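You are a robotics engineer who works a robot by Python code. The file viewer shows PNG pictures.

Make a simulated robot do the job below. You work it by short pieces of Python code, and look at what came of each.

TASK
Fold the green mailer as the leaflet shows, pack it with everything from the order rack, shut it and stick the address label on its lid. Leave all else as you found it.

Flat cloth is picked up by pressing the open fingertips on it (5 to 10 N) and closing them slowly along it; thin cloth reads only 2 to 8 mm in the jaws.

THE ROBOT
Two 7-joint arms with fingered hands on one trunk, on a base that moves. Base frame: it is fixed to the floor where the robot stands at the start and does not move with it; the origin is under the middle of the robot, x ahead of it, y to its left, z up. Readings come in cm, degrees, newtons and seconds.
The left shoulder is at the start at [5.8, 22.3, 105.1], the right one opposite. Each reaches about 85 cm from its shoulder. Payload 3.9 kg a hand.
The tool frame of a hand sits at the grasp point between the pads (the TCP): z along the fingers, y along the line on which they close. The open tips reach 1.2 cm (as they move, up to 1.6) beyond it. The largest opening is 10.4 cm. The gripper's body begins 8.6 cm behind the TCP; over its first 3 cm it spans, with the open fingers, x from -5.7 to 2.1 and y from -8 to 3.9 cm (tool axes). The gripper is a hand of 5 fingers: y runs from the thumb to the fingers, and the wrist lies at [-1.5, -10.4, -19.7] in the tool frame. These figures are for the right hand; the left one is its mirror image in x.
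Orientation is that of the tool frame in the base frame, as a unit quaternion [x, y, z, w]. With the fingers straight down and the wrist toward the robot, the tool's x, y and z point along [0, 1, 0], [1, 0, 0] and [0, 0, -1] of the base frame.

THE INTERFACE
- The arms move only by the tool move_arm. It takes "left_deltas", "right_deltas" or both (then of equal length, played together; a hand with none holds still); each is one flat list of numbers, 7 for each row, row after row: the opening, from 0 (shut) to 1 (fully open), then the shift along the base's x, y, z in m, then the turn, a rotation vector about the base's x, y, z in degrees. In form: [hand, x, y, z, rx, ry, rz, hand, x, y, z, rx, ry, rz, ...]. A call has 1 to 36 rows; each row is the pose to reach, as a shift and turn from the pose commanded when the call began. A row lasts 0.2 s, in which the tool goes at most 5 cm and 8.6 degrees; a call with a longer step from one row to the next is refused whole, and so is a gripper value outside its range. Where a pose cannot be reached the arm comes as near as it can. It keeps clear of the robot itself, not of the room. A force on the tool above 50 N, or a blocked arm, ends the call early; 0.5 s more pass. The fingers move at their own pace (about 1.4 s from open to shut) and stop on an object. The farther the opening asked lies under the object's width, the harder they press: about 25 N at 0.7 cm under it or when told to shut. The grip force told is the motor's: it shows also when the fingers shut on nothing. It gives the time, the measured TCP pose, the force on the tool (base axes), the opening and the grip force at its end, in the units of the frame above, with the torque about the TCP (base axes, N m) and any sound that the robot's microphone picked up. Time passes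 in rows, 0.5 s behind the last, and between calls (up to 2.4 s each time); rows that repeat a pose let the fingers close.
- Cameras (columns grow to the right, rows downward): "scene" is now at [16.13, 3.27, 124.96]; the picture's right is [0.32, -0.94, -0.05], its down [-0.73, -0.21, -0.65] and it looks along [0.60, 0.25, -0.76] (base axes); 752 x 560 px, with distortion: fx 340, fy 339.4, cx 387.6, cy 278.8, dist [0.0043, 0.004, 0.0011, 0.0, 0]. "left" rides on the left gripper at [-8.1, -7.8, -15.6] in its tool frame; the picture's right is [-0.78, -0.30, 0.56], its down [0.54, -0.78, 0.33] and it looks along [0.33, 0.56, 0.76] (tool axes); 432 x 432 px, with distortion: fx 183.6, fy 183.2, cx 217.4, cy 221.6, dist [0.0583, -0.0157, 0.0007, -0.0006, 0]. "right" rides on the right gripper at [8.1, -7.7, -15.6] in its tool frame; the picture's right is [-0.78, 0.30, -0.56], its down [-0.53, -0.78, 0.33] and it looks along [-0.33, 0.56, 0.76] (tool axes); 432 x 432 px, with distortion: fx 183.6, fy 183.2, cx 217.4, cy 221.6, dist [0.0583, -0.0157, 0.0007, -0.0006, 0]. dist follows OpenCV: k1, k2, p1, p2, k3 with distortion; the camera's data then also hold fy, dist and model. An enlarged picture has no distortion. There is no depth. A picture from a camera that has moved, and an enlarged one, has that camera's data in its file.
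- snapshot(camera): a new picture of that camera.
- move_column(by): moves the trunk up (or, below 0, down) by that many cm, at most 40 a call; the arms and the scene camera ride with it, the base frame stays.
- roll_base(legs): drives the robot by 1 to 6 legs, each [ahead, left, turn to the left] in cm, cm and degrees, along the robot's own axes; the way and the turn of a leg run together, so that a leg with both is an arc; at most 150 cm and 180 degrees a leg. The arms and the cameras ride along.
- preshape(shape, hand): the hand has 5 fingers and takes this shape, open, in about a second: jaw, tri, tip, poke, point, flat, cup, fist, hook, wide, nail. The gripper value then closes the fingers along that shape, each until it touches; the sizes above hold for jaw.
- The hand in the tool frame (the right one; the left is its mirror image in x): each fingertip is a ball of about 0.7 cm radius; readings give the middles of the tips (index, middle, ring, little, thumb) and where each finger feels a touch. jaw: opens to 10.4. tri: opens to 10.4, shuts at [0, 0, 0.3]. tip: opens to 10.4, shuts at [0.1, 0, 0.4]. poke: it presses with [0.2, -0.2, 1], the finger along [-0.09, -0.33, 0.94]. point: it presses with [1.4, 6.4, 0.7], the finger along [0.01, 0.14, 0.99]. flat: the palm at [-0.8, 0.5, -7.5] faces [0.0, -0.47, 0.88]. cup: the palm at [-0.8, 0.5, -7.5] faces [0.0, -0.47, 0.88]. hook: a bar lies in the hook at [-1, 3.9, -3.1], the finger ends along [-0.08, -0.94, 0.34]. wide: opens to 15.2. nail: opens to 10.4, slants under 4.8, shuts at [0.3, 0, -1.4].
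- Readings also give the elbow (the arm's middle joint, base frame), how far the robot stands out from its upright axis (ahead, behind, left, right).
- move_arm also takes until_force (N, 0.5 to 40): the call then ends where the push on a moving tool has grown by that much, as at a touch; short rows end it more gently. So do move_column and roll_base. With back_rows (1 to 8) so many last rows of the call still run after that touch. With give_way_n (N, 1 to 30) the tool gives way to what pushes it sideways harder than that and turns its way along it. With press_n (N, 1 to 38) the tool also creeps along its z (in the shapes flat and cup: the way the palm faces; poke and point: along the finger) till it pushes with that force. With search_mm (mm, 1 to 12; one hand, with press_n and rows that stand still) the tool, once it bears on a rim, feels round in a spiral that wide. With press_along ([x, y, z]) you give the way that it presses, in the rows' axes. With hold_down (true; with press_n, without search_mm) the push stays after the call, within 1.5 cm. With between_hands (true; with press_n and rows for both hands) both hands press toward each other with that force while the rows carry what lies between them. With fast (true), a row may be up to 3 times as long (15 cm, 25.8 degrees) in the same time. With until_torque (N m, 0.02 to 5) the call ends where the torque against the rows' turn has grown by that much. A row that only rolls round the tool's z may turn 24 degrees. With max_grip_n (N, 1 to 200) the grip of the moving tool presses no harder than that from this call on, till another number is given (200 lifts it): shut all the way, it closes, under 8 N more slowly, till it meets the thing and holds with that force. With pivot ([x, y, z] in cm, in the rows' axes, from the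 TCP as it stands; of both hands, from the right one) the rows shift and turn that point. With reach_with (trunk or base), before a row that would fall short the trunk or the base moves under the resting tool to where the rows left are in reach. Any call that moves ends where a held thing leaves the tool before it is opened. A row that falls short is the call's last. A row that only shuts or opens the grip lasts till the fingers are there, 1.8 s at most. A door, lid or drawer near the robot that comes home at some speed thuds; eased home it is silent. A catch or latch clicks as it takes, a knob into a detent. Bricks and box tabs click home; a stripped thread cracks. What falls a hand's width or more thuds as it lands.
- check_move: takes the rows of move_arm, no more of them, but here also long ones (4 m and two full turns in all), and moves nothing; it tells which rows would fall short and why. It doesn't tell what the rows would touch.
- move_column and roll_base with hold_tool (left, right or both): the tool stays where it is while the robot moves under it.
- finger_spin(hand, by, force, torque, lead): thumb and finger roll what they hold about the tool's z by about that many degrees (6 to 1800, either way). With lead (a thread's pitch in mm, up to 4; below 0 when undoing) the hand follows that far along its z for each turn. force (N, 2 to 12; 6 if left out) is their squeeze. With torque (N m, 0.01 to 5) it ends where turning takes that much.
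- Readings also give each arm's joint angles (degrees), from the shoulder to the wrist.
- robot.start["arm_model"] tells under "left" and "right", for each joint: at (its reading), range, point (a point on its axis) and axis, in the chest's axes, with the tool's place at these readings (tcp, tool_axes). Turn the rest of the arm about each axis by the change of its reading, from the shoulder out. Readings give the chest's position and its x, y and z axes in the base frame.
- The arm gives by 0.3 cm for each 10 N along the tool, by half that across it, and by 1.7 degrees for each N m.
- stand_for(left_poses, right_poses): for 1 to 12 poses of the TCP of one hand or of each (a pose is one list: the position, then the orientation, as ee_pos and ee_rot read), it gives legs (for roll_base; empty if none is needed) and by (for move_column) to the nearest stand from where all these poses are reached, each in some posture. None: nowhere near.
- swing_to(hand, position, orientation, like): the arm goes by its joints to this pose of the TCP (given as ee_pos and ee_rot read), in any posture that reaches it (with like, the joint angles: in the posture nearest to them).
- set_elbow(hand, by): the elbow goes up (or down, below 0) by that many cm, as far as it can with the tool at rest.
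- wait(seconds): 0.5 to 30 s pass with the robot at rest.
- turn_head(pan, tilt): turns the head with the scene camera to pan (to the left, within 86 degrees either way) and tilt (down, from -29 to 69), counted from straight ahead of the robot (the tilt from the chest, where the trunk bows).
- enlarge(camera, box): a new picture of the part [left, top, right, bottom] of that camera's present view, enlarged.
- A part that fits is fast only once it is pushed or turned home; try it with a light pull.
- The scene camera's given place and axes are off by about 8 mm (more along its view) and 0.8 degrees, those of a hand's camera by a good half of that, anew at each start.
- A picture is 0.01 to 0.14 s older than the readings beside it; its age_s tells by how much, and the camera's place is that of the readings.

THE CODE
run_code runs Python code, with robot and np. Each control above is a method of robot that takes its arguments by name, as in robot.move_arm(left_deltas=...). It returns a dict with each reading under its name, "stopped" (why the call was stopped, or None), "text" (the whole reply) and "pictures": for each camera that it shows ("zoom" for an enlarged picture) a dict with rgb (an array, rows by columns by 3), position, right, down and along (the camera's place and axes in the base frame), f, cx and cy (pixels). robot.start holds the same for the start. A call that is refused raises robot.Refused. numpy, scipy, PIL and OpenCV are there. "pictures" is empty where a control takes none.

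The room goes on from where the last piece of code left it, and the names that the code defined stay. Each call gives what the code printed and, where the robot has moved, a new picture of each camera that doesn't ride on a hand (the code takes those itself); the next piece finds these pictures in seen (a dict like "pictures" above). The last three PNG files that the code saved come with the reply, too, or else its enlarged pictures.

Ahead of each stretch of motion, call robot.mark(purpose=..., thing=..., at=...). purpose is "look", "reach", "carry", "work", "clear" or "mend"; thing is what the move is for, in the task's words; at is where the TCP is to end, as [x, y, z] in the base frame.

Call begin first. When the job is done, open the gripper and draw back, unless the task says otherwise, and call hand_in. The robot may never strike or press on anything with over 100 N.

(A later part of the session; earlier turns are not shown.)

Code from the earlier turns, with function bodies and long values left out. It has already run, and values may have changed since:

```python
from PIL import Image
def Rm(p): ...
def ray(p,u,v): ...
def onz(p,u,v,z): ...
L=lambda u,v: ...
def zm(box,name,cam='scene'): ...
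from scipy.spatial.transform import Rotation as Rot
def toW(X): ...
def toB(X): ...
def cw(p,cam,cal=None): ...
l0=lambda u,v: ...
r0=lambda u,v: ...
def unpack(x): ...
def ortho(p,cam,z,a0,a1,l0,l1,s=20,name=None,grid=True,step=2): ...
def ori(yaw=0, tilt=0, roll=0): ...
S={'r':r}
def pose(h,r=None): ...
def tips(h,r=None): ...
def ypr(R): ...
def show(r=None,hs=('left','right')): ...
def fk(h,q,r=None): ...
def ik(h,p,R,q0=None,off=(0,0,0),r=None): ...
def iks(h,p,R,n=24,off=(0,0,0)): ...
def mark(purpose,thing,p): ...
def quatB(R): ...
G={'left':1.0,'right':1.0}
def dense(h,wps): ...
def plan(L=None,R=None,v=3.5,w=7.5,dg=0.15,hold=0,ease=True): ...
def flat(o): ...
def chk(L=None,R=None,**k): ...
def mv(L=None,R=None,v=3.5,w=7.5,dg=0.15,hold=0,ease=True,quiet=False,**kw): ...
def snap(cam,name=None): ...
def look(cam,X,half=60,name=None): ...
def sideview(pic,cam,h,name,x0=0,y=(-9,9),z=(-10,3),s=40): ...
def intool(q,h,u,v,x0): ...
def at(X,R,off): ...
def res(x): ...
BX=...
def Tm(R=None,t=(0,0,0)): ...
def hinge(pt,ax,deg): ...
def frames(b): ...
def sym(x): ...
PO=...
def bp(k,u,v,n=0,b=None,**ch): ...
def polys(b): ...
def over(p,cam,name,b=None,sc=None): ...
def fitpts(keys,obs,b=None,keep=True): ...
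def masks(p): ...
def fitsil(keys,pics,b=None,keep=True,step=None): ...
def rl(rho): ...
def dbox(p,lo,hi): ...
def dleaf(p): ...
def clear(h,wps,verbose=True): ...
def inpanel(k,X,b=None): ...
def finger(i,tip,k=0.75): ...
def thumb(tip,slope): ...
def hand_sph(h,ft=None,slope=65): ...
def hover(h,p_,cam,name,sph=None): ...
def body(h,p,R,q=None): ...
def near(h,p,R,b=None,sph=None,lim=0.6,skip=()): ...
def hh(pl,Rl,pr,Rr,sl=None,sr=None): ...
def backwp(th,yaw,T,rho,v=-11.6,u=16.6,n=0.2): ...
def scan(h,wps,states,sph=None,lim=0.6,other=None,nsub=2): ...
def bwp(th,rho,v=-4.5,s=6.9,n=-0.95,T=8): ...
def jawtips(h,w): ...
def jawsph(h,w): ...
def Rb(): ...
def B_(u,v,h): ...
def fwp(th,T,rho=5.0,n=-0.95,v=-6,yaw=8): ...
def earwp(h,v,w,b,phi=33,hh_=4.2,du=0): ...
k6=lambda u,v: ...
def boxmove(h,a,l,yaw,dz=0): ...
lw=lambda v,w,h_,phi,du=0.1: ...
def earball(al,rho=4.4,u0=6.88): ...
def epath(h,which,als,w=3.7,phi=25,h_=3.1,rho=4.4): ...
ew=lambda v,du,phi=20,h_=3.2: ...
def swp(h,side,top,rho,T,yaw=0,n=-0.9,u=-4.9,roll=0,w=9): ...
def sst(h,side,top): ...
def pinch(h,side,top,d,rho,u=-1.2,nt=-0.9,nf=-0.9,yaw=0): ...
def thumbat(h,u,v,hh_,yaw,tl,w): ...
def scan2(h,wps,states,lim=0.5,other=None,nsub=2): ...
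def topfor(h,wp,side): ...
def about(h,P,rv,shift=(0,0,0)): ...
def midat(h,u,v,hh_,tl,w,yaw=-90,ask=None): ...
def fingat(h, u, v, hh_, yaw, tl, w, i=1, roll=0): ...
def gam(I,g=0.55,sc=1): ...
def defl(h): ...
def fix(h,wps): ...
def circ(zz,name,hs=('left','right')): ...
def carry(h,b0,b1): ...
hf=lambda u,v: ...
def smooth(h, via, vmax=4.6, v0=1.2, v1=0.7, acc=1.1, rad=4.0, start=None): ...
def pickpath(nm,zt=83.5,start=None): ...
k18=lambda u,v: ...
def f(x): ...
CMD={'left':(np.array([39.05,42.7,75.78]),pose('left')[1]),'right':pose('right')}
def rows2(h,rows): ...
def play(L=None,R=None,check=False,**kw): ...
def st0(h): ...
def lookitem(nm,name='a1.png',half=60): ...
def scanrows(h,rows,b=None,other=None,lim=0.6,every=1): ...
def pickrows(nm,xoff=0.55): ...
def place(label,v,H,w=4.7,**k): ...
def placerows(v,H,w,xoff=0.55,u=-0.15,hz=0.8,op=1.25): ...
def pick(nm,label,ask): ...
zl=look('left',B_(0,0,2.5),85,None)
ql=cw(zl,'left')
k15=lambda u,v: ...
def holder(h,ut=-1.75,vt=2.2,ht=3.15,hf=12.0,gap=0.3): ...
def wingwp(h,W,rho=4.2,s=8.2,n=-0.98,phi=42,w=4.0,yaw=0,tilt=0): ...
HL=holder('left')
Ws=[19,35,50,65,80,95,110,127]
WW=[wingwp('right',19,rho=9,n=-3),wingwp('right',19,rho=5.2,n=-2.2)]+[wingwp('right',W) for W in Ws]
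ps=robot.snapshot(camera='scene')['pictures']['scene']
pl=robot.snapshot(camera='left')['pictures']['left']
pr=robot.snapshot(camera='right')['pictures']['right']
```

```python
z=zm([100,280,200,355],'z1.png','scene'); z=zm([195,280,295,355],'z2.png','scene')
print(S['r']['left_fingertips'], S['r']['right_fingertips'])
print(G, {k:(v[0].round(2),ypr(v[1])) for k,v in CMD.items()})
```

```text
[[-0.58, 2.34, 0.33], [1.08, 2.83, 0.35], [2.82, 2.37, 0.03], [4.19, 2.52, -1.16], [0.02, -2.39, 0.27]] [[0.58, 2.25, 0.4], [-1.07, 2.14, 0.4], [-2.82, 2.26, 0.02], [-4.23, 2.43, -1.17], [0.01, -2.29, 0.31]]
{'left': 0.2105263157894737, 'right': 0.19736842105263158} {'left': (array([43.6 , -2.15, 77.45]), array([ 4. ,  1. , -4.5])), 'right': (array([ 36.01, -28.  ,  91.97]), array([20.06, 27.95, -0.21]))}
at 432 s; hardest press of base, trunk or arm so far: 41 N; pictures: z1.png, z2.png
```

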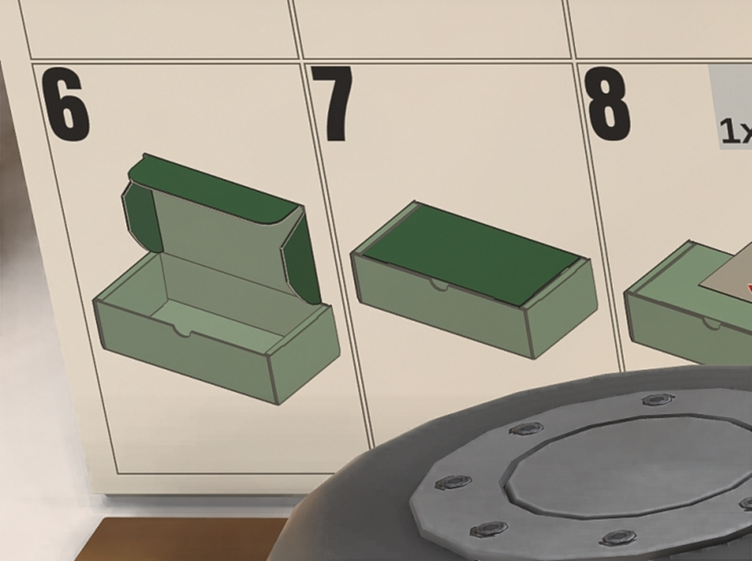

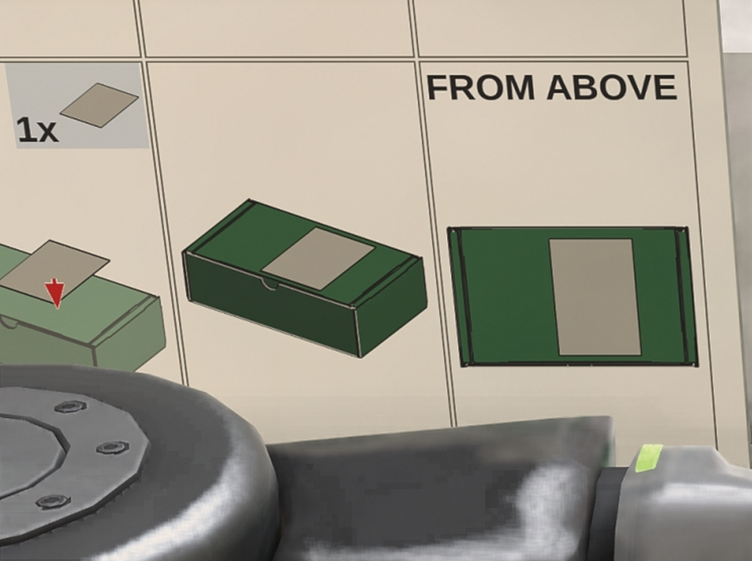

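```python
for args in [(-1.25,2.2,3.12,12,0.3),(0.45,2.0,4.27,12.5,0.3),(0.45,2.0,4.27,14,0.3),(-3.6,2.0,0.75,11,0.3),(-1.6,-2.0,2.97,12,0.3)]:
    p,R,g=holder('left',*args); q,e,el=ik('left',p,R)
    print(args,p.round(1),ypr(R).round(),'w',round(g*15.2,1),q.round(),round(e,2),el.round(),'|',near('left',p,R,None,jawsph('left',g*15.2),1.2))
    worst=(99,)
    for W in (19,45,70,90,110,128):
        pr_,Rr_,gr=wingwp('right',W); worst=min(worst,hh(p,R,pr_,Rr_,jawsph('left',g*15.2),jawsph('right',gr*15.2))+(W,))
    print('    hh',worst, '| WR128',near('left',p,R,dict(BX,WR=128),jawsph('left',g*15.2),1.2))
for W in (19,45,70,90,110,128):
    pr_,Rr_,gr=wingwp('right',W); q,e,el=ik('right',pr_,Rr_); print(W,pr_.round(1),ypr(Rr_).round(),q.round(),round(e,1),'|',near('right',pr_,Rr_,dict(BX,WR=W),jawsph('right',gr*15.2),1.2))
```

```text
(-1.25, 2.2, 3.12, 12, 0.3) [45.9  0.7 81.4] [ 4. 49. -0.] w 10.3 [  62.    2. -117.   85.  -22.  -98.  118.] 0.0 [[ -2.  21. 118.]
 [ -2.  28. 118.]
 [  7.  28. 114.]
 [ 26.  27. 101.]
 [ 27.  19.  96.]
 [ 24.   1.  87.]
 [ 30.   1.  86.]] | indextip/lid:0.2in middletip/lid:0.2in ringtip/lid:0.5in middle/lid:0.6in index/lid:0.7in ring/lid:0.9in
    hh (7.8, 'index1', 'thumbtip', 128) | WR128 indextip/lid:0.2in middletip/lid:0.2in ringtip/lid:0.5in middle/lid:0.6in index/lid:0.7in ring/lid:0.9in
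(0.45, 2.0, 4.27, 12.5, 0.3) [46.7  0.6 82.2] [ 4. 54.  0.] w 8.8 [  62.    1. -119.   82.  -25. -100.  120.] 0.0 [[ -2.  21. 118.]
 [ -2.  28. 118.]
 [  7.  28. 114.]
 [ 26.  26. 101.]
 [ 27.  18.  96.]
 [ 25.   1.  86.]
 [ 30.   1.  86.]] | indextip/lid:0.2in middletip/lid:0.2in middle/lid:0.5in ringtip/lid:0.5in index/lid:0.6in ring/lid:0.9in
    hh (7.5, 'index1', 'thumbtip', 128) | WR128 indextip/lid:0.2in middletip/lid:0.2in middle/lid:0.5in ringtip/lid:0.5in index/lid:0.6in ring/lid:0.9in
(0.45, 2.0, 4.27, 14, 0.3) [46.8  0.6 82.9] [ 4. 58.  0.] w 10.1 [  62.   -0. -121.   81.  -27. -102.  121.] 0.0 [[ -2.  21. 118.]
 [ -2.  28. 118.]
 [  7.  28. 114.]
 [ 26.  26. 101.]
 [ 27.  18.  95.]
 [ 24.   1.  85.]
 [ 30.   1.  85.]] | indextip/lid:0.2in middletip/lid:0.2in ringtip/lid:0.5in middle/lid:0.6in index/lid:0.7in ring/lid:1.0in
    hh (7.6, 'index1', 'thumbtip', 128) | WR128 indextip/lid:0.2in middletip/lid:0.2in ringtip/lid:0.5in middle/lid:0.6in index/lid:0.7in ring/lid:1.0in
(-3.6, 2.0, 0.75, 11, 0.3) [45.3  0.5 79.2] [ 4. 46. -0.] w 12.9 [  60.    2. -117.   83.  -21.  -96.  119.] 0.0 [[ -2.  21. 118.]
 [ -2.  28. 118.]
 [  6.  28. 113.]
 [ 25.  27. 100.]
 [ 26.  19.  95.]
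 [ 24.   0.  86.]
 [ 29.   1.  85.]] | thumb/F:-0.2in thumbtip/base:0.1in middletip/lid:0.2in indextip/lid:0.3in thumbtip/table:0.3 ringtip/lid:0.5in middle/lid:0.6in thumb/base:0.7in index/lid:0.7in thumb/table:0.9 ring/lid:1.0in
    hh (7.8, 'index1', 'thumbtip', 128) | WR128 thumb/F:-0.2in thumbtip/base:0.1in middletip/lid:0.2in indextip/lid:0.3in thumbtip/table:0.3 ringtip/lid:0.5in middle/lid:0.6in thumb/base:0.7in index/lid:0.7in thumb/table:0.9 ring/lid:1.0in
(-1.6, -2.0, 2.97, 12, 0.3) [46.1 -3.5 81.3] [ 4. 48.  0.] w 10.7 [  61.   -5. -117.   78.  -19.  -97.  118.] 0.0 [[ -2.  21. 118.]
 [ -2.  28. 118.]
 [  6.  27. 114.]
 [ 26.  23. 101.]
 [ 26.  15.  96.]
 [ 24.  -3.  87.]
 [ 30.  -3.  86.]] | indextip/lid:0.2in middletip/lid:0.2in ringtip/lid:0.5in middle/lid:0.6in index/lid:0.7in ring/lid:1.0in thumb/F:1.1in
    hh (3.6, 'index1', 'thumbtip', 128) | WR128 indextip/lid:0.2in middletip/lid:0.2in ringtip/lid:0.5in middle/lid:0.6in index/lid:0.7in ring/lid:1.0in thumb/F:1.1in
19 [ 54.5 -15.2  88.6] [ 4. -0. 42.] [ 102.   43. -140.   78.   23.   16.  130.] 0.0 | thumb/WR:-0.4out thumbtip/WR:0.1out
45 [ 52.6 -14.7  88.7] [ 4. -0. 42.] [ 103.   45. -140.   84.   25.   13.  126.] 0.0 | thumb/WR:0.1out thumbtip/WR:0.1out
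70 [ 51.2 -13.5  88.8] [ 4. -0. 42.] [ 103.   47. -139.   89.   28.   10.  123.] 0.0 | thumbtip/WR:0.1out thumb/WR:0.4out
90 [ 50.5 -12.1  88.8] [ 4. -0. 42.] [ 73.  56. -92.  91.  98. -21.  33.] 0.0 | thumbtip/WR:0.1out indextip/lid:0.4out indextip/WR:0.5out thumb/WR:0.5out index/lid:0.9out index/WR:1.0out
110 [ 50.3 -10.6  88.9] [ 4. -0. 42.] [ 77.  54. -98.  92.  94. -18.  40.] 0.0 | thumbtip/WR:0.1out indextip/lid:0.2out middletip/lid:0.3out middletip/WR:0.5in index/lid:0.6out thumb/WR:0.6out middle/lid:0.8out indextip/WR:0.8in index/WR:1.0in middle/WR:1.0in
128 [50.6 -9.3 88.8] [ 4. -0. 42.] [  80.   52. -102.   92.   91.  -16.   45.] 0.0 | thumbtip/WR:0.1out indextip/lid:0.6out thumb/WR:0.6out middletip/lid:0.7out ringtip/lid:0.8out index/lid:1.0out ringtip/WR:1.0in middle/lid:1.1out
at 432 s; hardest press of base, trunk or arm so far: 41 N; pictures: none, as the robot has not moved
```

```python
HL=holder('left',0.45,0.9,4.27,12.8,0.3)
def sh(x,d,g=None): return (x[0]+Rb().apply(d),x[1],x[2] if g is None else g)
CMD['left']=(CMD['left'][0],CMD['left'][1])
viaL=[(B_(0,-0.3,6.4),Rb()*ori(0,8,-3),4.0/15.2),sh(HL,(-0.9,0,1.6)),sh(HL,(0,0,0.35))]
rl=smooth('left',viaL,start=st0('left'),v0=0.9)
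scanrows('left',rl,BX,None,0.5,1)
a1=wingwp('right',19,rho=9,n=-3); a2=wingwp('right',19,rho=5.2,n=-2.2); a3=wingwp('right',19,n=-1.35)
print(a1[0],a2[0],a3[0])
viaR=[(np.array([48,-26,91.5]),Rb()*Rot.from_rotvec([28,0,0],degrees=True)*ori(5,10),4/15.2),a1,a2,a3]
rr=smooth('right',viaR,start=st0('right'),rad=3)
scanrows('right',rr,BX,(HL[0],HL[1]),0.8,1)
play(rl,rr,check=True)
```

```text
12 rows; worst (9.4, 'cuff', 'table', 11) (99,) q [  61.   -1. -118.   80.  -26. -100.  119.]
    11: indextip/lid:0.2in middletip/lid:0.2in ringtip/lid:0.5in
[ 55.2  -20.32  88.58] [ 55.41 -16.44  88.55] [ 54.85 -15.26  88.58]
12 rows; worst (8.3, 'littletip', 'dispenser', 7) (13.3, 'index1', 'thumbtip') q [  81.   51. -103.   77.  131.  -22.    4.]
    10: thumb/WR:0.4out
    11: thumb/WR:-0.1out thumbtip/WR:0.4out
12 rows: every row is in reach
left
at 432 s; hardest press of base, trunk or arm so far: 41 N; pictures: scene
```

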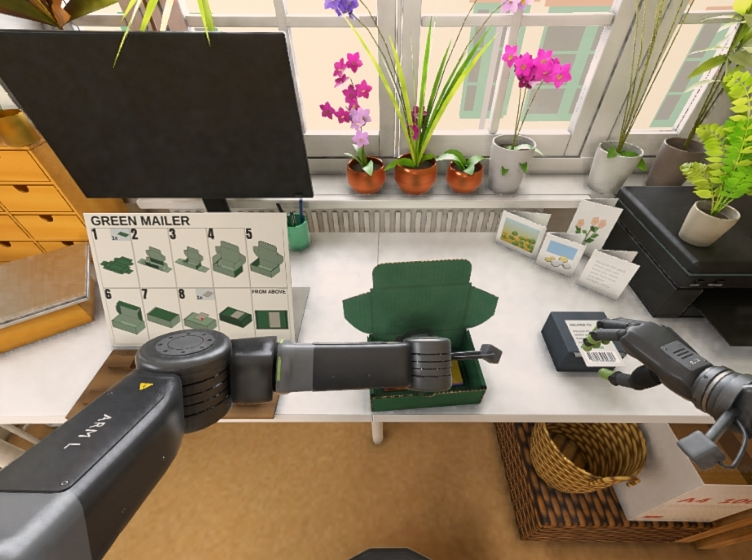

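```python
a3=wingwp('right',19,rho=4.5,n=-2.0)
viaR=[viaR[0],a1,a3]
rr=smooth('right',viaR,start=st0('right'),rad=3)
scanrows('right',rr,BX,(HL[0],HL[1]),0.8,1)
mark('reach','right wing of the lid (left hand steadies the mailer)',a3[0])
r=play(rl,rr,max_grip_n=200)
print([inpanel('base',t).round(2) for t in tips('left')])
pl=robot.snapshot(camera='left')['pictures']['left']; over(pl,'left','l0.png',sc=2)
pr=robot.snapshot(camera='right')['pictures']['right']; over(pr,'right','r0.png',sc=2)
```

```text
12 rows; worst (8.3, 'littletip', 'dispenser', 7) (13.9, 'index1', 'thumbtip') q [  80.   50. -101.   75.  132.  -23.    2.]
    11: thumb/WR:0.6out
t=434.7 stopped=None
 left: p [46.91 -0.68 82.62] ytr [ 3.89 54.25 -0.16] F [-0.47 -0.17  3.2 ] w 9.18 g 0.1 q [55.5, 1.8, -109.2, 80.5, -34.3, -96.1, 112.3] el [23.8  26.89 98.32]
 right: p [ 55.36 -15.84  88.57] ytr [ 4.1   0.21 42.17] F [-0.13 -0.8  -0.2 ] w 3.97 g 0.1 q [82.8, 50.9, -105.5, 75.6, 138.8, -21.8, -3.0] el [ 19.94 -41.19 114.12]
   left_touch : [None, None, None, None, [-0.3, -5.99, 1.01]]
   left joints allow a turn about the tool's z of : [130.0, -60.0]
   right joints allow a turn about the tool's z of : [120.0, -60.0]
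   hardest press of base, trunk or arm so far : 41 N
  off left [ 0.1  -0.16 -0.1 ]
[array([ 6.88,  0.1 , 12.98]), array([ 6.69,  1.97, 12.88]), array([ 6.46,  3.48, 13.13]), array([ 5.04,  4.92, 13.7 ]), array([0.74, 0.77, 4.52])]
at 435 s; hardest press of base, trunk or arm so far: 41 N; pictures: scene, l0.png, r0.png
```

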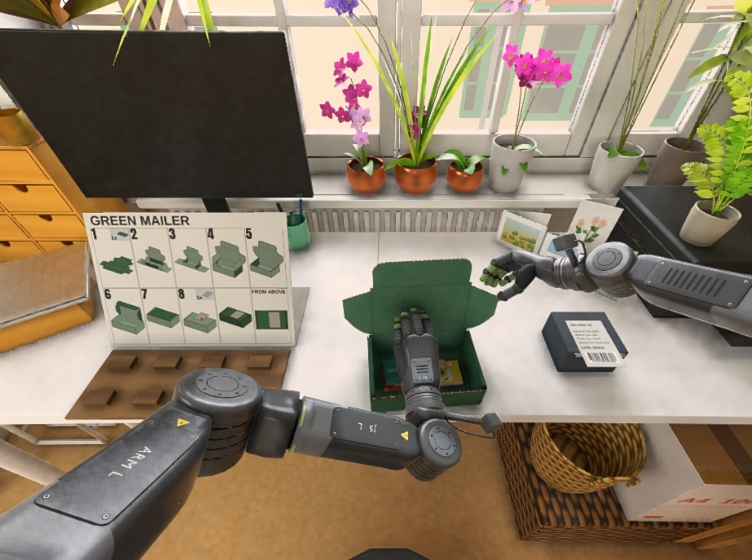

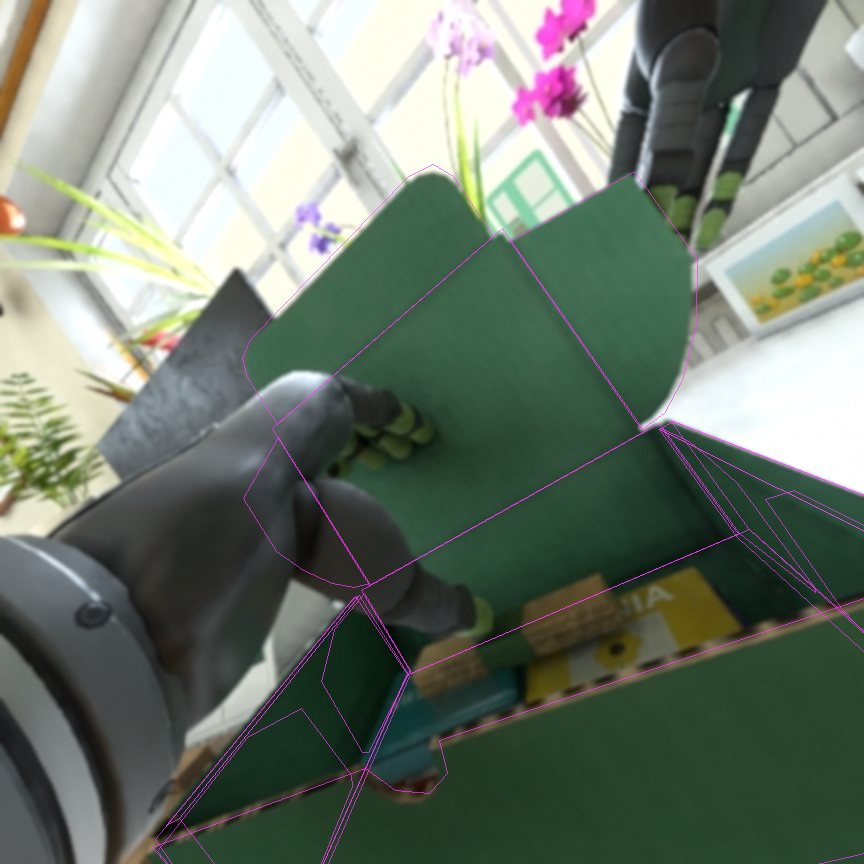

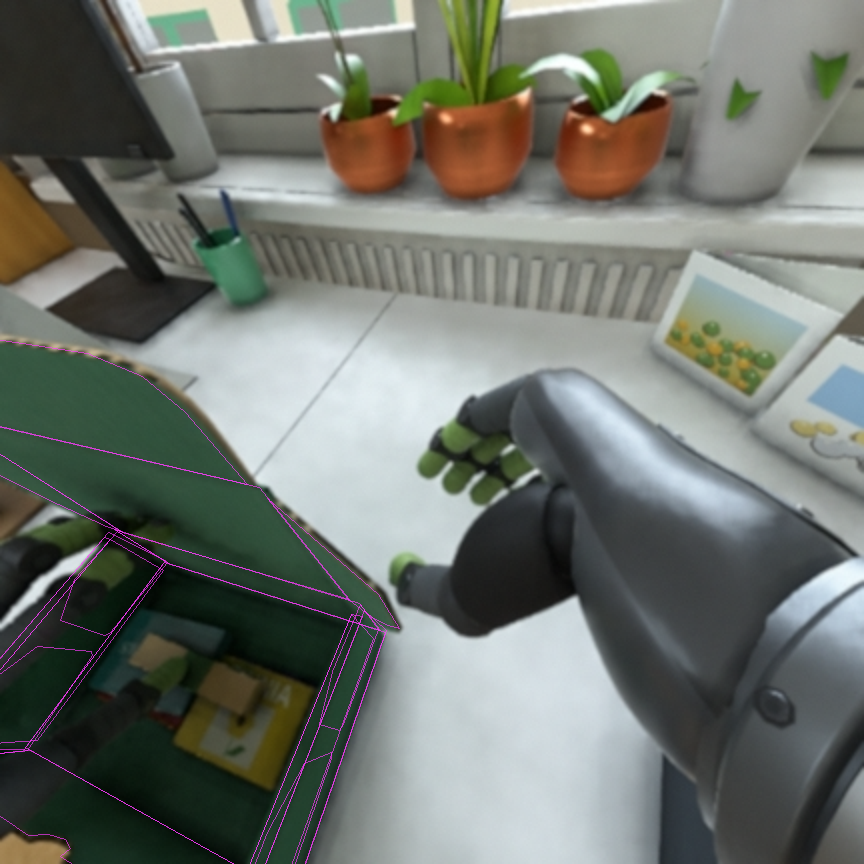

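```python
mark('work','green mailer (hold it down)',pose('left')[0])
r=play([st0('left')]*3,None,press_n=8,press_along=[0,0,-1],hold_down=True)
print([inpanel('base',t).round(2) for t in tips('left')])
wps=[wingwp('right',W) for W in (19,32,45,58,70)]
rr=smooth('right',wps,start=st0('right'),vmax=1.3,v0=0.7,v1=0.8,rad=0.6)
mark('work','right wing of the lid',wps[-1][0])
r=play(None,rr,until_force=10)
show()
pl=robot.snapshot(camera='left')['pictures']['left']; over(pl,'left','l0.png',dict(BX,WR=70),sc=2)
pr=robot.snapshot(camera='right')['pictures']['right']; over(pr,'right','r0.png',dict(BX,WR=70),sc=2)
```

```text
t=435.8 stopped=None
 left: p [46.95 -0.81 82.59] ytr [ 4.16 54.1  -0.55] F [-1.24  0.06  6.5 ] w 9.02 g 0.1 q [55.3, 1.8, -109.1, 80.1, -34.4, -95.7, 112.6] el [24.25 26.81 98.35]
   left_mean force : [-1.17, -0.79, 5.5]
   left_still pressing with : 8
   left_touch : [None, [0.77, 5.36, 1.14], None, None, [-0.56, -5.76, 1.03]]
   right_mean force : [-0.03, 0.19, -0.21]
   left joints allow a turn about the tool's z of : [130.0, -60.0]
   hardest press of base, trunk or arm so far : 41 N
[array([ 6.84,  0.04, 12.79]), array([ 6.72,  1.85, 12.83]), array([ 6.5 ,  3.37, 13.08]), array([ 5.08,  4.81, 13.65]), array([0.8 , 0.51, 4.56])]
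t=438.3 stopped=None
 right: p [ 51.31 -13.52  88.89] ytr [ 4.1   0.21 42.17] F [ 2.33 -1.63  0.5 ] w 4.15 g 0.1 q [89.4, 54.3, -115.3, 88.7, 132.3, -12.7, 7.0] el [ 18.5  -42.06 116.38]
   left_still pressing with : 8
   left_touch : [[-1.02, 5.85, 0.98], None, None, None, [-0.41, -5.81, 1.02]]
   right_touch : [None, None, None, None, [0.23, -3.32, 1.29]]
   right joints allow a turn about the tool's z of : [10.0, -90.0]
   hardest press of base, trunk or arm so far : 41 N
t=438.3 stopped=None
 left: p [47.   -0.85 82.61] ytr [ 3.92 54.36 -0.56] F [-0.81 -0.28  7.5 ] w 10.19 g 0.2 q [55.3, 1.7, -109.2, 80.0, -34.7, -95.9, 112.7] el [23.98 26.98 98.34]
 right: p [ 51.31 -13.52  88.89] ytr [ 4.1   0.21 42.17] F [ 2.33 -1.63  0.5 ] w 4.15 g 0.1 q [89.4, 54.3, -115.3, 88.7, 132.3, -12.7, 7.0] el [ 18.5  -42.06 116.38]
   left_still pressing with : 8
   left_touch : [[-1.02, 5.85, 0.98], None, None, None, [-0.41, -5.81, 1.02]]
   right_touch : [None, None, None, None, [0.23, -3.32, 1.29]]
   right joints allow a turn about the tool's z of : [10.0, -90.0]
   hardest press of base, trunk or arm so far : 41 N
at 439 s; hardest press of base, trunk or arm so far: 41 N; pictures: scene, l0.png, r0.png
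```

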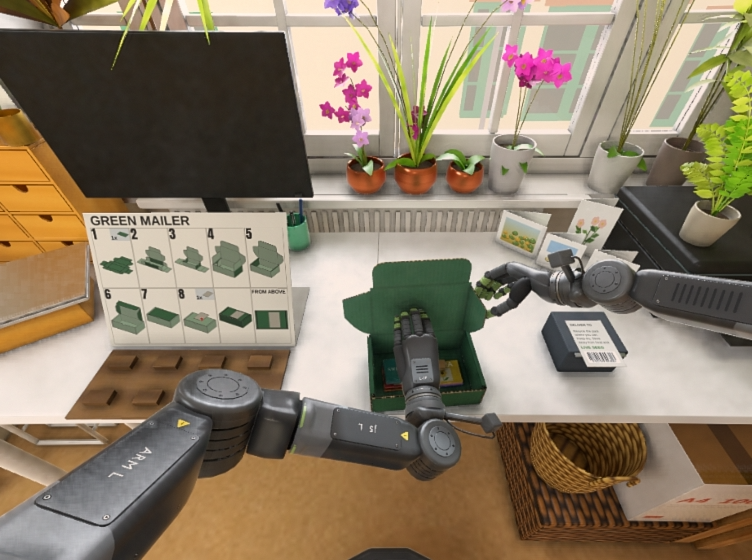

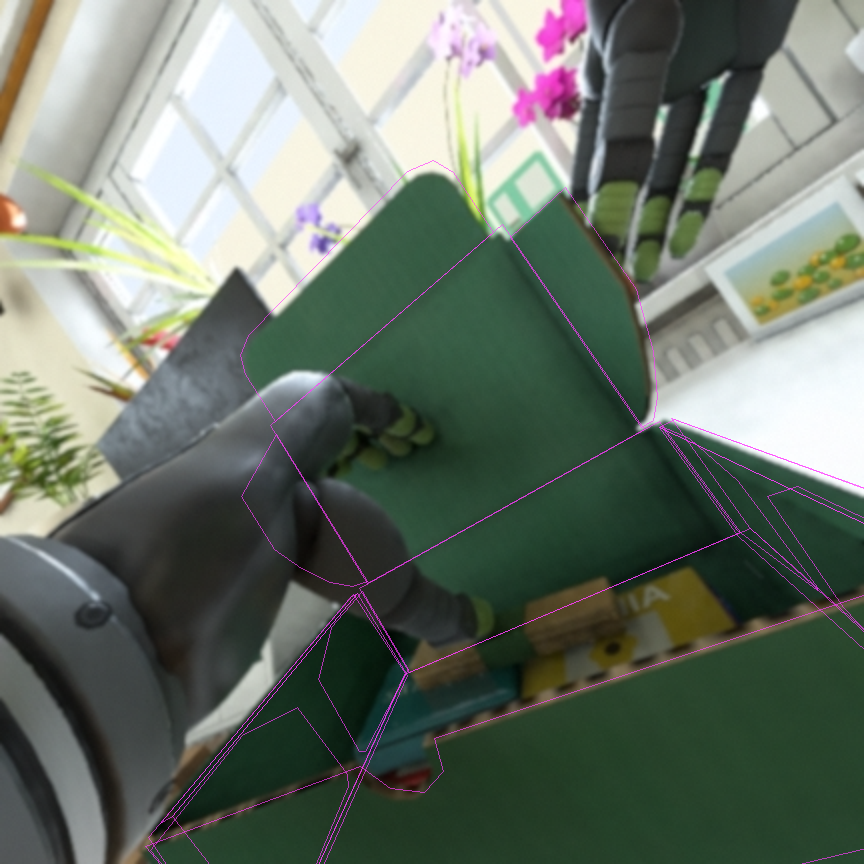

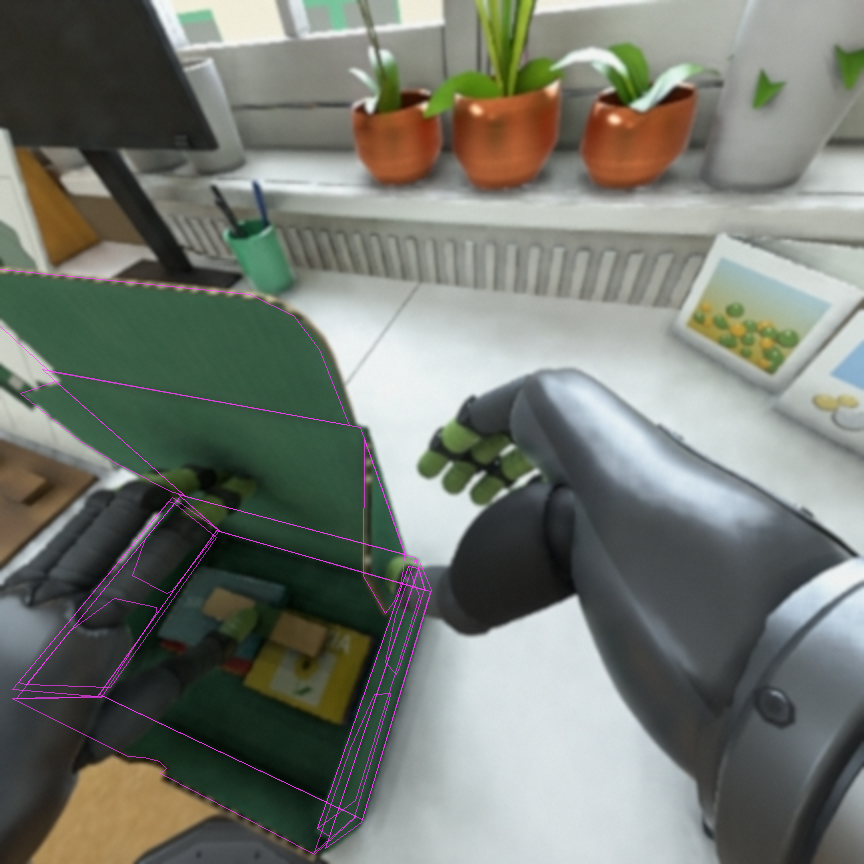

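```python
wps=[wingwp('right',W) for W in (82,94,106,118,130)]
rr=smooth('right',wps,start=st0('right'),vmax=1.1,v0=0.7,v1=0.5,rad=0.5)
mark('work','right wing of the lid',wps[-1][0])
r=play(None,rr,until_force=10)
show()
pl=robot.snapshot(camera='left')['pictures']['left']; over(pl,'left','l0.png',dict(BX,WR=130),sc=2)
pr=robot.snapshot(camera='right')['pictures']['right']; over(pr,'right','r0.png',dict(BX,WR=130),sc=2)
```

```text
t=441.3 stopped=None
 right: p [50.73 -9.28 88.87] ytr [ 4.1   0.21 42.17] F [-0.01 -2.5   0.8 ] w 4.06 g 0.0 q [96.6, 48.0, -126.6, 92.5, 130.1, -4.0, 16.5] el [ 21.17 -39.82 118.94]
   left_still pressing with : 8
   left_touch : [[-1.08, 5.74, 1.01], None, None, None, [-0.34, -5.43, 1.1]]
   right_touch : [None, None, None, None, [0.41, -2.51, 0.67]]
   right joints allow a turn about the tool's z of : [10.0, 0.0]
   hardest press of base, trunk or arm so far : 41 N
t=441.3 stopped=None
 left: p [46.89 -0.79 82.55] ytr [ 4.08 54.29 -0.54] F [-0.02 -0.41  7.6 ] w 8.85 g 0.0 q [55.0, 1.5, -109.0, 79.5, -34.7, -95.5, 112.8] el [23.87 26.73 98.44]
 right: p [50.73 -9.28 88.87] ytr [ 4.1   0.21 42.17] F [-0.01 -2.5   0.8 ] w 4.06 g 0.0 q [96.6, 48.0, -126.6, 92.5, 130.1, -4.0, 16.5] el [ 21.17 -39.82 118.94]
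   left_still pressing with : 8
   left_touch : [[-1.08, 5.74, 1.01], None, None, None, [-0.34, -5.43, 1.1]]
   right_touch : [None, None, None, None, [0.41, -2.51, 0.67]]
   right joints allow a turn about the tool's z of : [10.0, 0.0]
   hardest press of base, trunk or arm so far : 41 N
at 441 s; hardest press of base, trunk or arm so far: 41 N; pictures: scene, l0.png, r0.png
```

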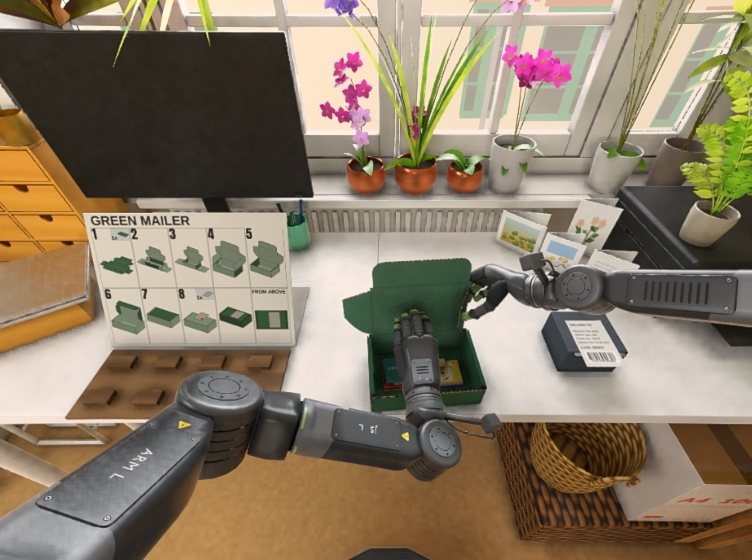

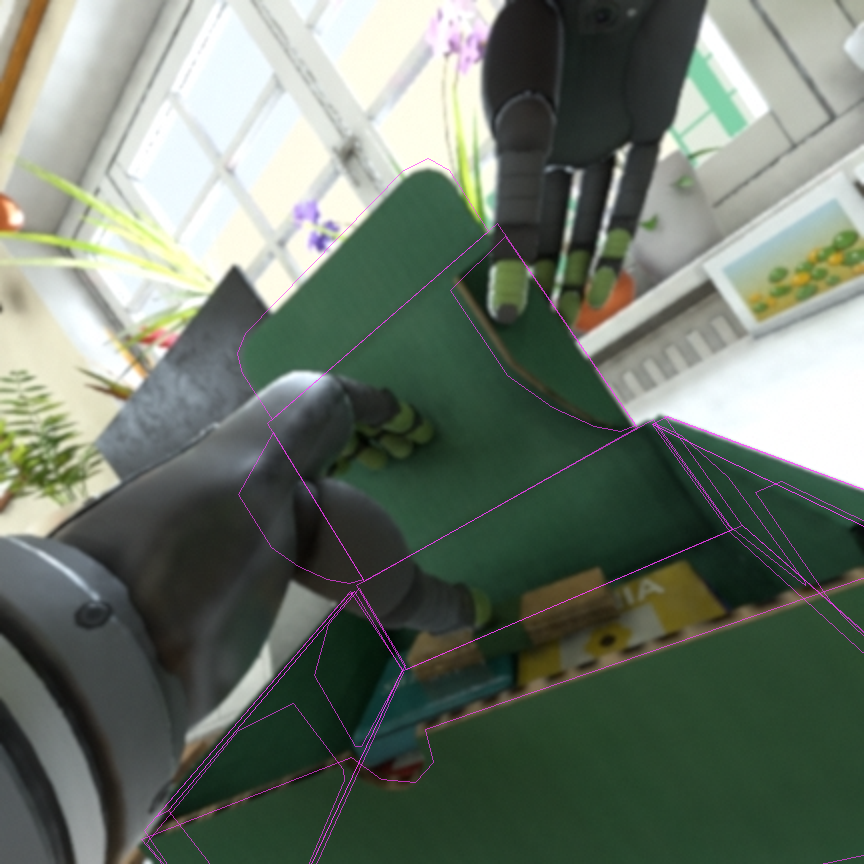

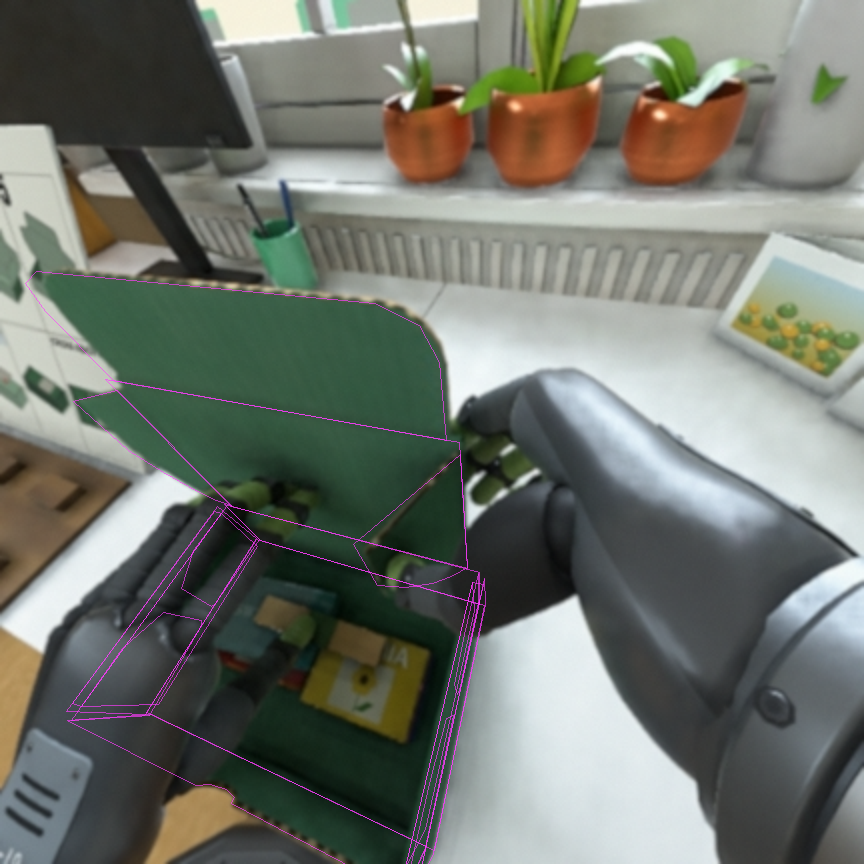

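```python
X=bp('WR',21,-13,0,WR=125)
zl=look('left',X,70,'zl.png'); zr=look('right',X,70,'zr.png')
over(zl,'left','zl.png',dict(BX,WR=124),sc=1.6); over(zr,'right','zr.png',dict(BX,WR=124),sc=1.6)
print(zl['rgb'].shape)
print(inpanel('base',tips('right')[4]),[inpanel('lid',t).round(2) for t in tips('right')])
```

```text
(432, 432, 3)
[ 3.75 -7.88 14.9 ] [array([22.15, -7.39, -1.53]), array([21.  , -8.63, -1.64]), array([ 20.1 , -10.16,  -1.7 ]), array([ 20.08, -11.98,  -1.9 ]), array([21.39, -7.88,  3.92])]
at 441 s; hardest press of base, trunk or arm so far: 41 N; pictures: zl.png, zr.png
```

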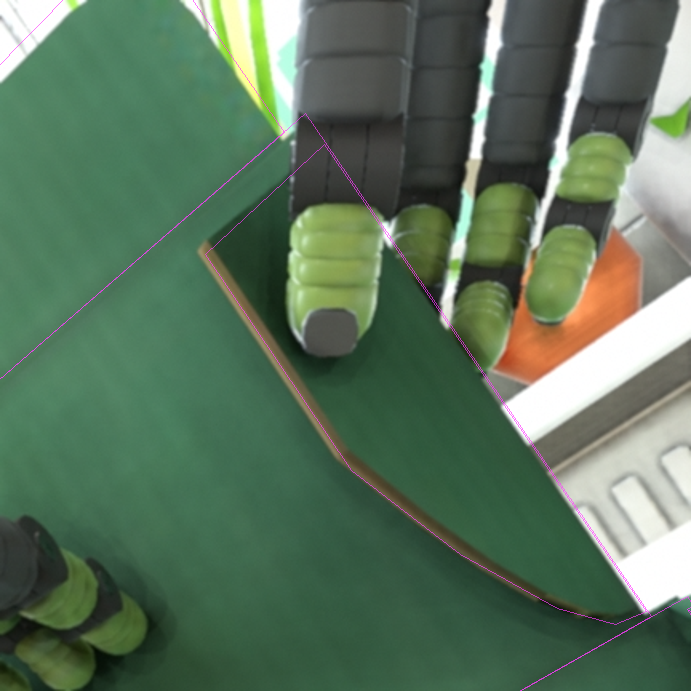

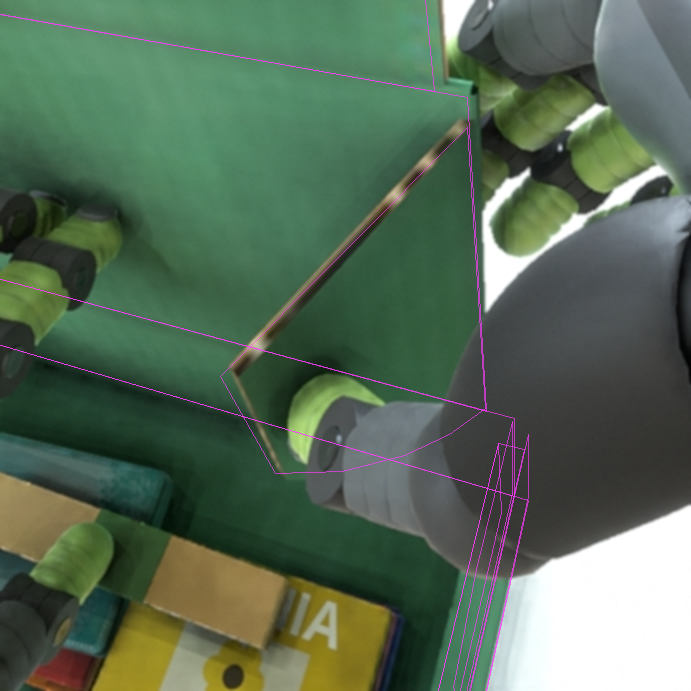

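```python
wps=[wingwp('right',138),wingwp('right',120,n=-1.1),wingwp('right',100,n=-1.3),wingwp('right',78,rho=4.8,n=-1.8)]
rr=[wingwp('right',134.5),wps[0]]+smooth('right',wps[1:],start=wps[0],vmax=1.6,v0=0.8,v1=1.0,rad=0.5)
play(None,rr,check=True)
mark('work','right wing of the lid',wps[-1][0])
r=play(None,rr,until_force=12)
X=bp('WR',21,-13,0,WR=90)
zl=look('left',X,70); zr=look('right',X,70)
over(zl,'left','zl.png',dict(BX,WR=87),sc=1.6); over(zr,'right','zr.png',dict(BX,WR=87),sc=1.6)
```

```text
7 rows: every row is in reach
right 
t=444.4 stopped=None
 right: p [ 50.51 -14.15  88.81] ytr [ 4.1   0.21 42.17] F [ 0.35  0.83 -0.3 ] w 4.02 g 0.1 q [88.3, 55.8, -113.9, 89.8, 129.7, -13.1, 8.6] el [ 17.97 -42.58 116.11]
   left_still pressing with : 8
   left_touch : [[-1.02, 5.77, 0.92], None, None, None, [-0.49, -5.77, 1.02]]
   right joints allow a turn about the tool's z of : [10.0, -90.0]
   hardest press of base, trunk or arm so far : 41 N
  off right [-0.01 -0.25 -0.04]
at 445 s; hardest press of base, trunk or arm so far: 41 N; pictures: scene, zl.png, zr.png
```

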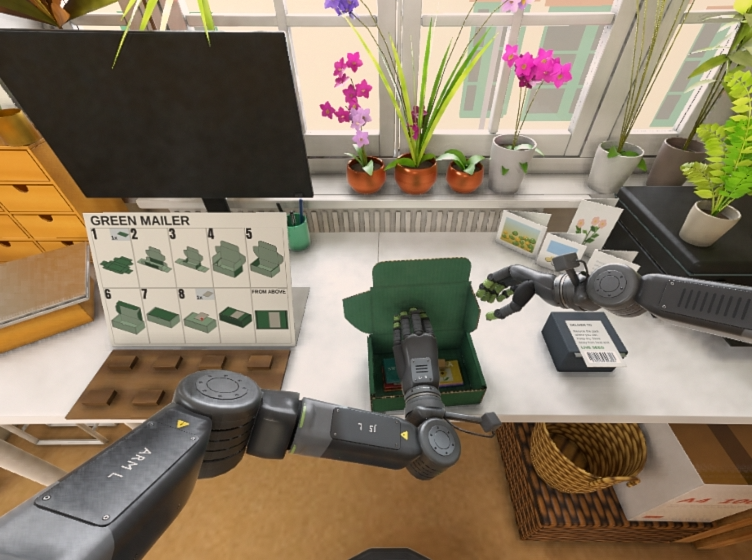

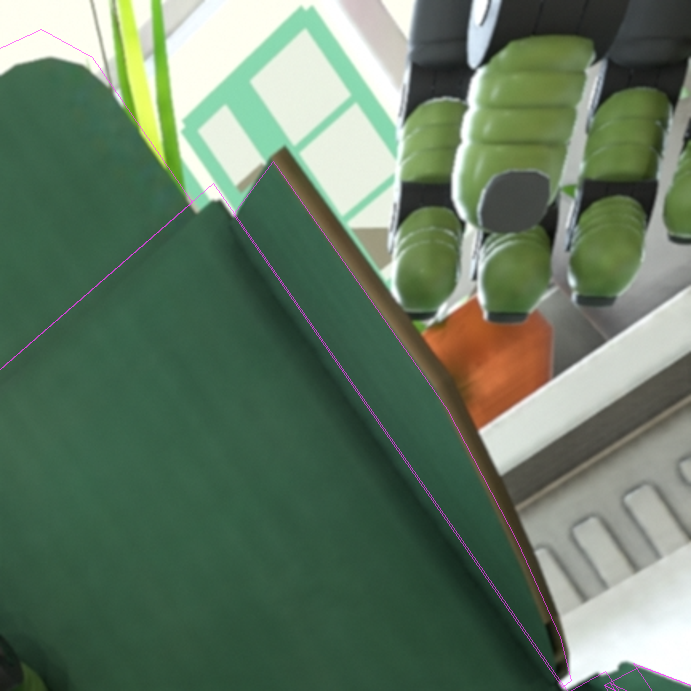

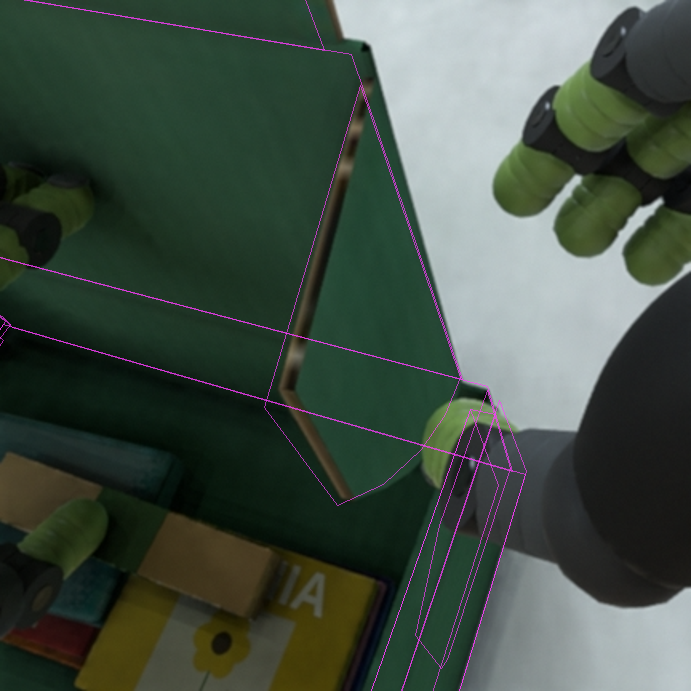

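```python
BX['WR']=86.5; BX['lid']=-0.8
HR=holder('right',0.35,-0.3,4.35,14.0,0.3)
def rl_(h,phi,yaw,tl):
    s_=1 if h=='left' else -1
    return Rb()*Rot.from_rotvec([-s_*phi,0,0],degrees=True)*ori(yaw,tl)
pL,RL=pose('left'); L0=(pL-np.array([0,0,0.25]),RL,G['left'])
viaL=[sh(L0,(-1.3,0.4,2.6)),(B_(-1.5,8,14.5),rl_('left',8,0,36),6.5/15.2),(B_(2.5,19,16),rl_('left',30,0,10),4/15.2),wingwp('left',0,rho=8.5,n=-2.6),wingwp('left',0,rho=4.6,n=-2.3)]
rl=smooth('left',viaL,start=L0,v0=1.0,rad=3.5)
viaR=[(B_(3.5,-16.5,15.5),rl_('right',36,0,6),4.5/15.2),(B_(-4,-13,14.5),rl_('right',16,0,32),7/15.2),(B_(-3.2,-3,12.6),rl_('right',3,0,52),HR[2]),sh(HR,(-0.9,0,1.7)),sh(HR,(0,0,0.35))]
rr=smooth('right',viaR,start=st0('right'),v0=0.8,rad=3.5)
print(len(rl),len(rr))
scanrows('left',rl,BX,None,0.9,1); scanrows('right',rr,BX,None,0.9,1)
def both(rl,rr):
    n=max(len(rl),len(rr)); out=[]
    for i in range(n):
        a=rl[min(i,len(rl)-1)]; b=rr[min(i,len(rr)-1)]
        out.append(hh(a[0],a[1],b[0],b[1],jawsph('left',a[2]*15.2),jawsph('right',b[2]*15.2)))
    print(out)
both(rl,rr)
CMD['left']=L0[:2]
play(rl,rr,check=True)
```

```text
15 15
15 rows; worst (2.5, 'palm', 'leaflet', 12) (99,) q [  79.   40. -100.   86.   54.  -20.   89.]
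    0: indextip/lid:0.4in middletip/lid:0.4in middle/lid:0.7in ringtip/lid:0.7in index/lid:0.9in
    13: thumb/WL:0.8out
    14: thumb/WL:0.3out
15 rows; worst (9.6, 'cuff', 'table', 14) (99,) q [ 36.  31. -83.  99. -61. -69. 106.]
    13: indextip/lid:0.6in middletip/lid:0.6in
    14: indextip/lid:0.2in middletip/lid:0.2in ringtip/lid:0.5in middle/lid:0.6in index/lid:0.7in
[(11.5, 'index0', 'thumbtip'), (13.6, 'index0', 'thumbtip'), (15.5, 'cam', 'thumb2'), (14.1, 'cam', 'cam'), (11.0, 'cam', 'cam'), (9.4, 'cam', 'cam'), (10.2, 'cam', 'cam'), (13.0, 'cam', 'cam'), (16.3, 'cam', 'cam'), (19.8, 'cam', 'cam'), (21.2, 'thumbtip', 'indextip'), (18.9, 'thumbtip', 'indextip'), (16.2, 'thumbtip', 'indextip'), (13.8, 'thumbtip', 'indextip'), (13.0, 'thumbtip', 'indextip')]
15 rows: every row is in reach
left
at 445 s; hardest press of base, trunk or arm so far: 41 N; pictures: scene
```

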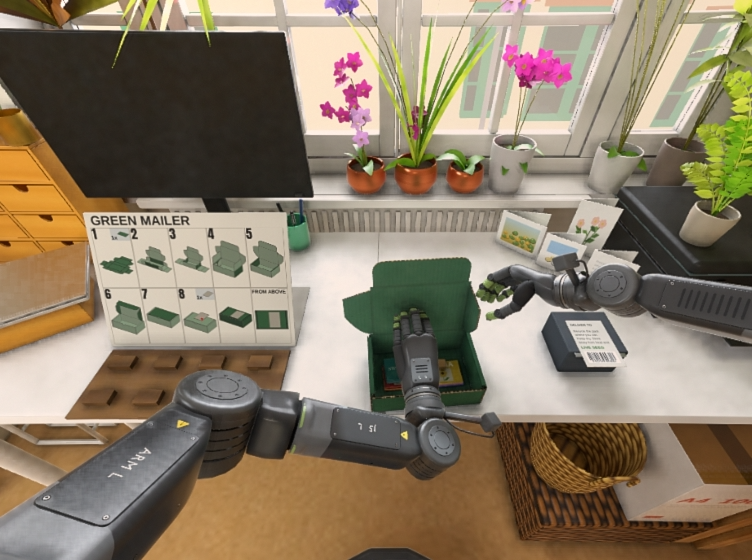

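```python
ps=robot.snapshot(camera='scene')['pictures']['scene']; pr=robot.snapshot(camera='right')['pictures']['right']
Image.fromarray(pr['rgb']).resize((864,864),Image.BICUBIC).save('r0.png')
q=cw(ps,'scene')
for l in (24,26,28):
    o,w=ray(q,286,213); print(l,(o+w*(l-o[1])/w[1]).round(1), end=' ')
    o,w=ray(q,293,345); print((o+w*(l-o[1])/w[1]).round(1))
for phi in (42,34,28):
    viaL=[sh(L0,(-1.3,0.4,2.6)),(B_(-1.5,8,14.5),rl_('left',6,0,36),6.5/15.2),(B_(2.5,18.5,16),rl_('left',phi*0.6,0,10),4/15.2),wingwp('left',0,rho=8.0,n=-2.6,phi=phi),wingwp('left',0,rho=4.6,n=-2.3,phi=phi+4)]
    rl=smooth('left',viaL,start=L0,v0=1.0,rad=3.0); scanrows('left',rl,BX,None,1.0,1)
```

```text
24 [ 59.9  24.  104.2] [45.3 24.  83.2]
26 [ 65.7  26.  100.5] [49.5 26.  77.2]
28 [71.5 28.  96.7] [53.8 28.  71.2]
15 rows; worst (2.5, 'palm', 'leaflet', 12) (99,) q [ 74.  41. -95.  86.  58. -17.  82.]
    0: indextip/lid:0.4in middletip/lid:0.4in middle/lid:0.7in ringtip/lid:0.7in index/lid:0.9in
    13: thumb/WL:0.8out
    14: thumb/WL:0.3out
14 rows; worst (3.1, 'little1', 'leaflet', 11) (99,) q [ 72.  40. -88.  87.  54. -30.  79.]
    0: middletip/lid:0.4in indextip/lid:0.5in ringtip/lid:0.7in middle/lid:0.8in index/lid:0.9in
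    12: thumb/WL:0.7out
    13: thumb/WL:0.2out
14 rows; worst (3.5, 'little1', 'leaflet', 11) (99,) q [ 71.  38. -85.  88.  52. -38.  77.]
    0: indextip/lid:0.4in middletip/lid:0.4in middle/lid:0.7in ringtip/lid:0.7in index/lid:0.9in
    12: thumb/WL:0.5out
    13: thumb/WL:0.1out
at 445 s; hardest press of base, trunk or arm so far: 41 N; pictures: r0.png
```

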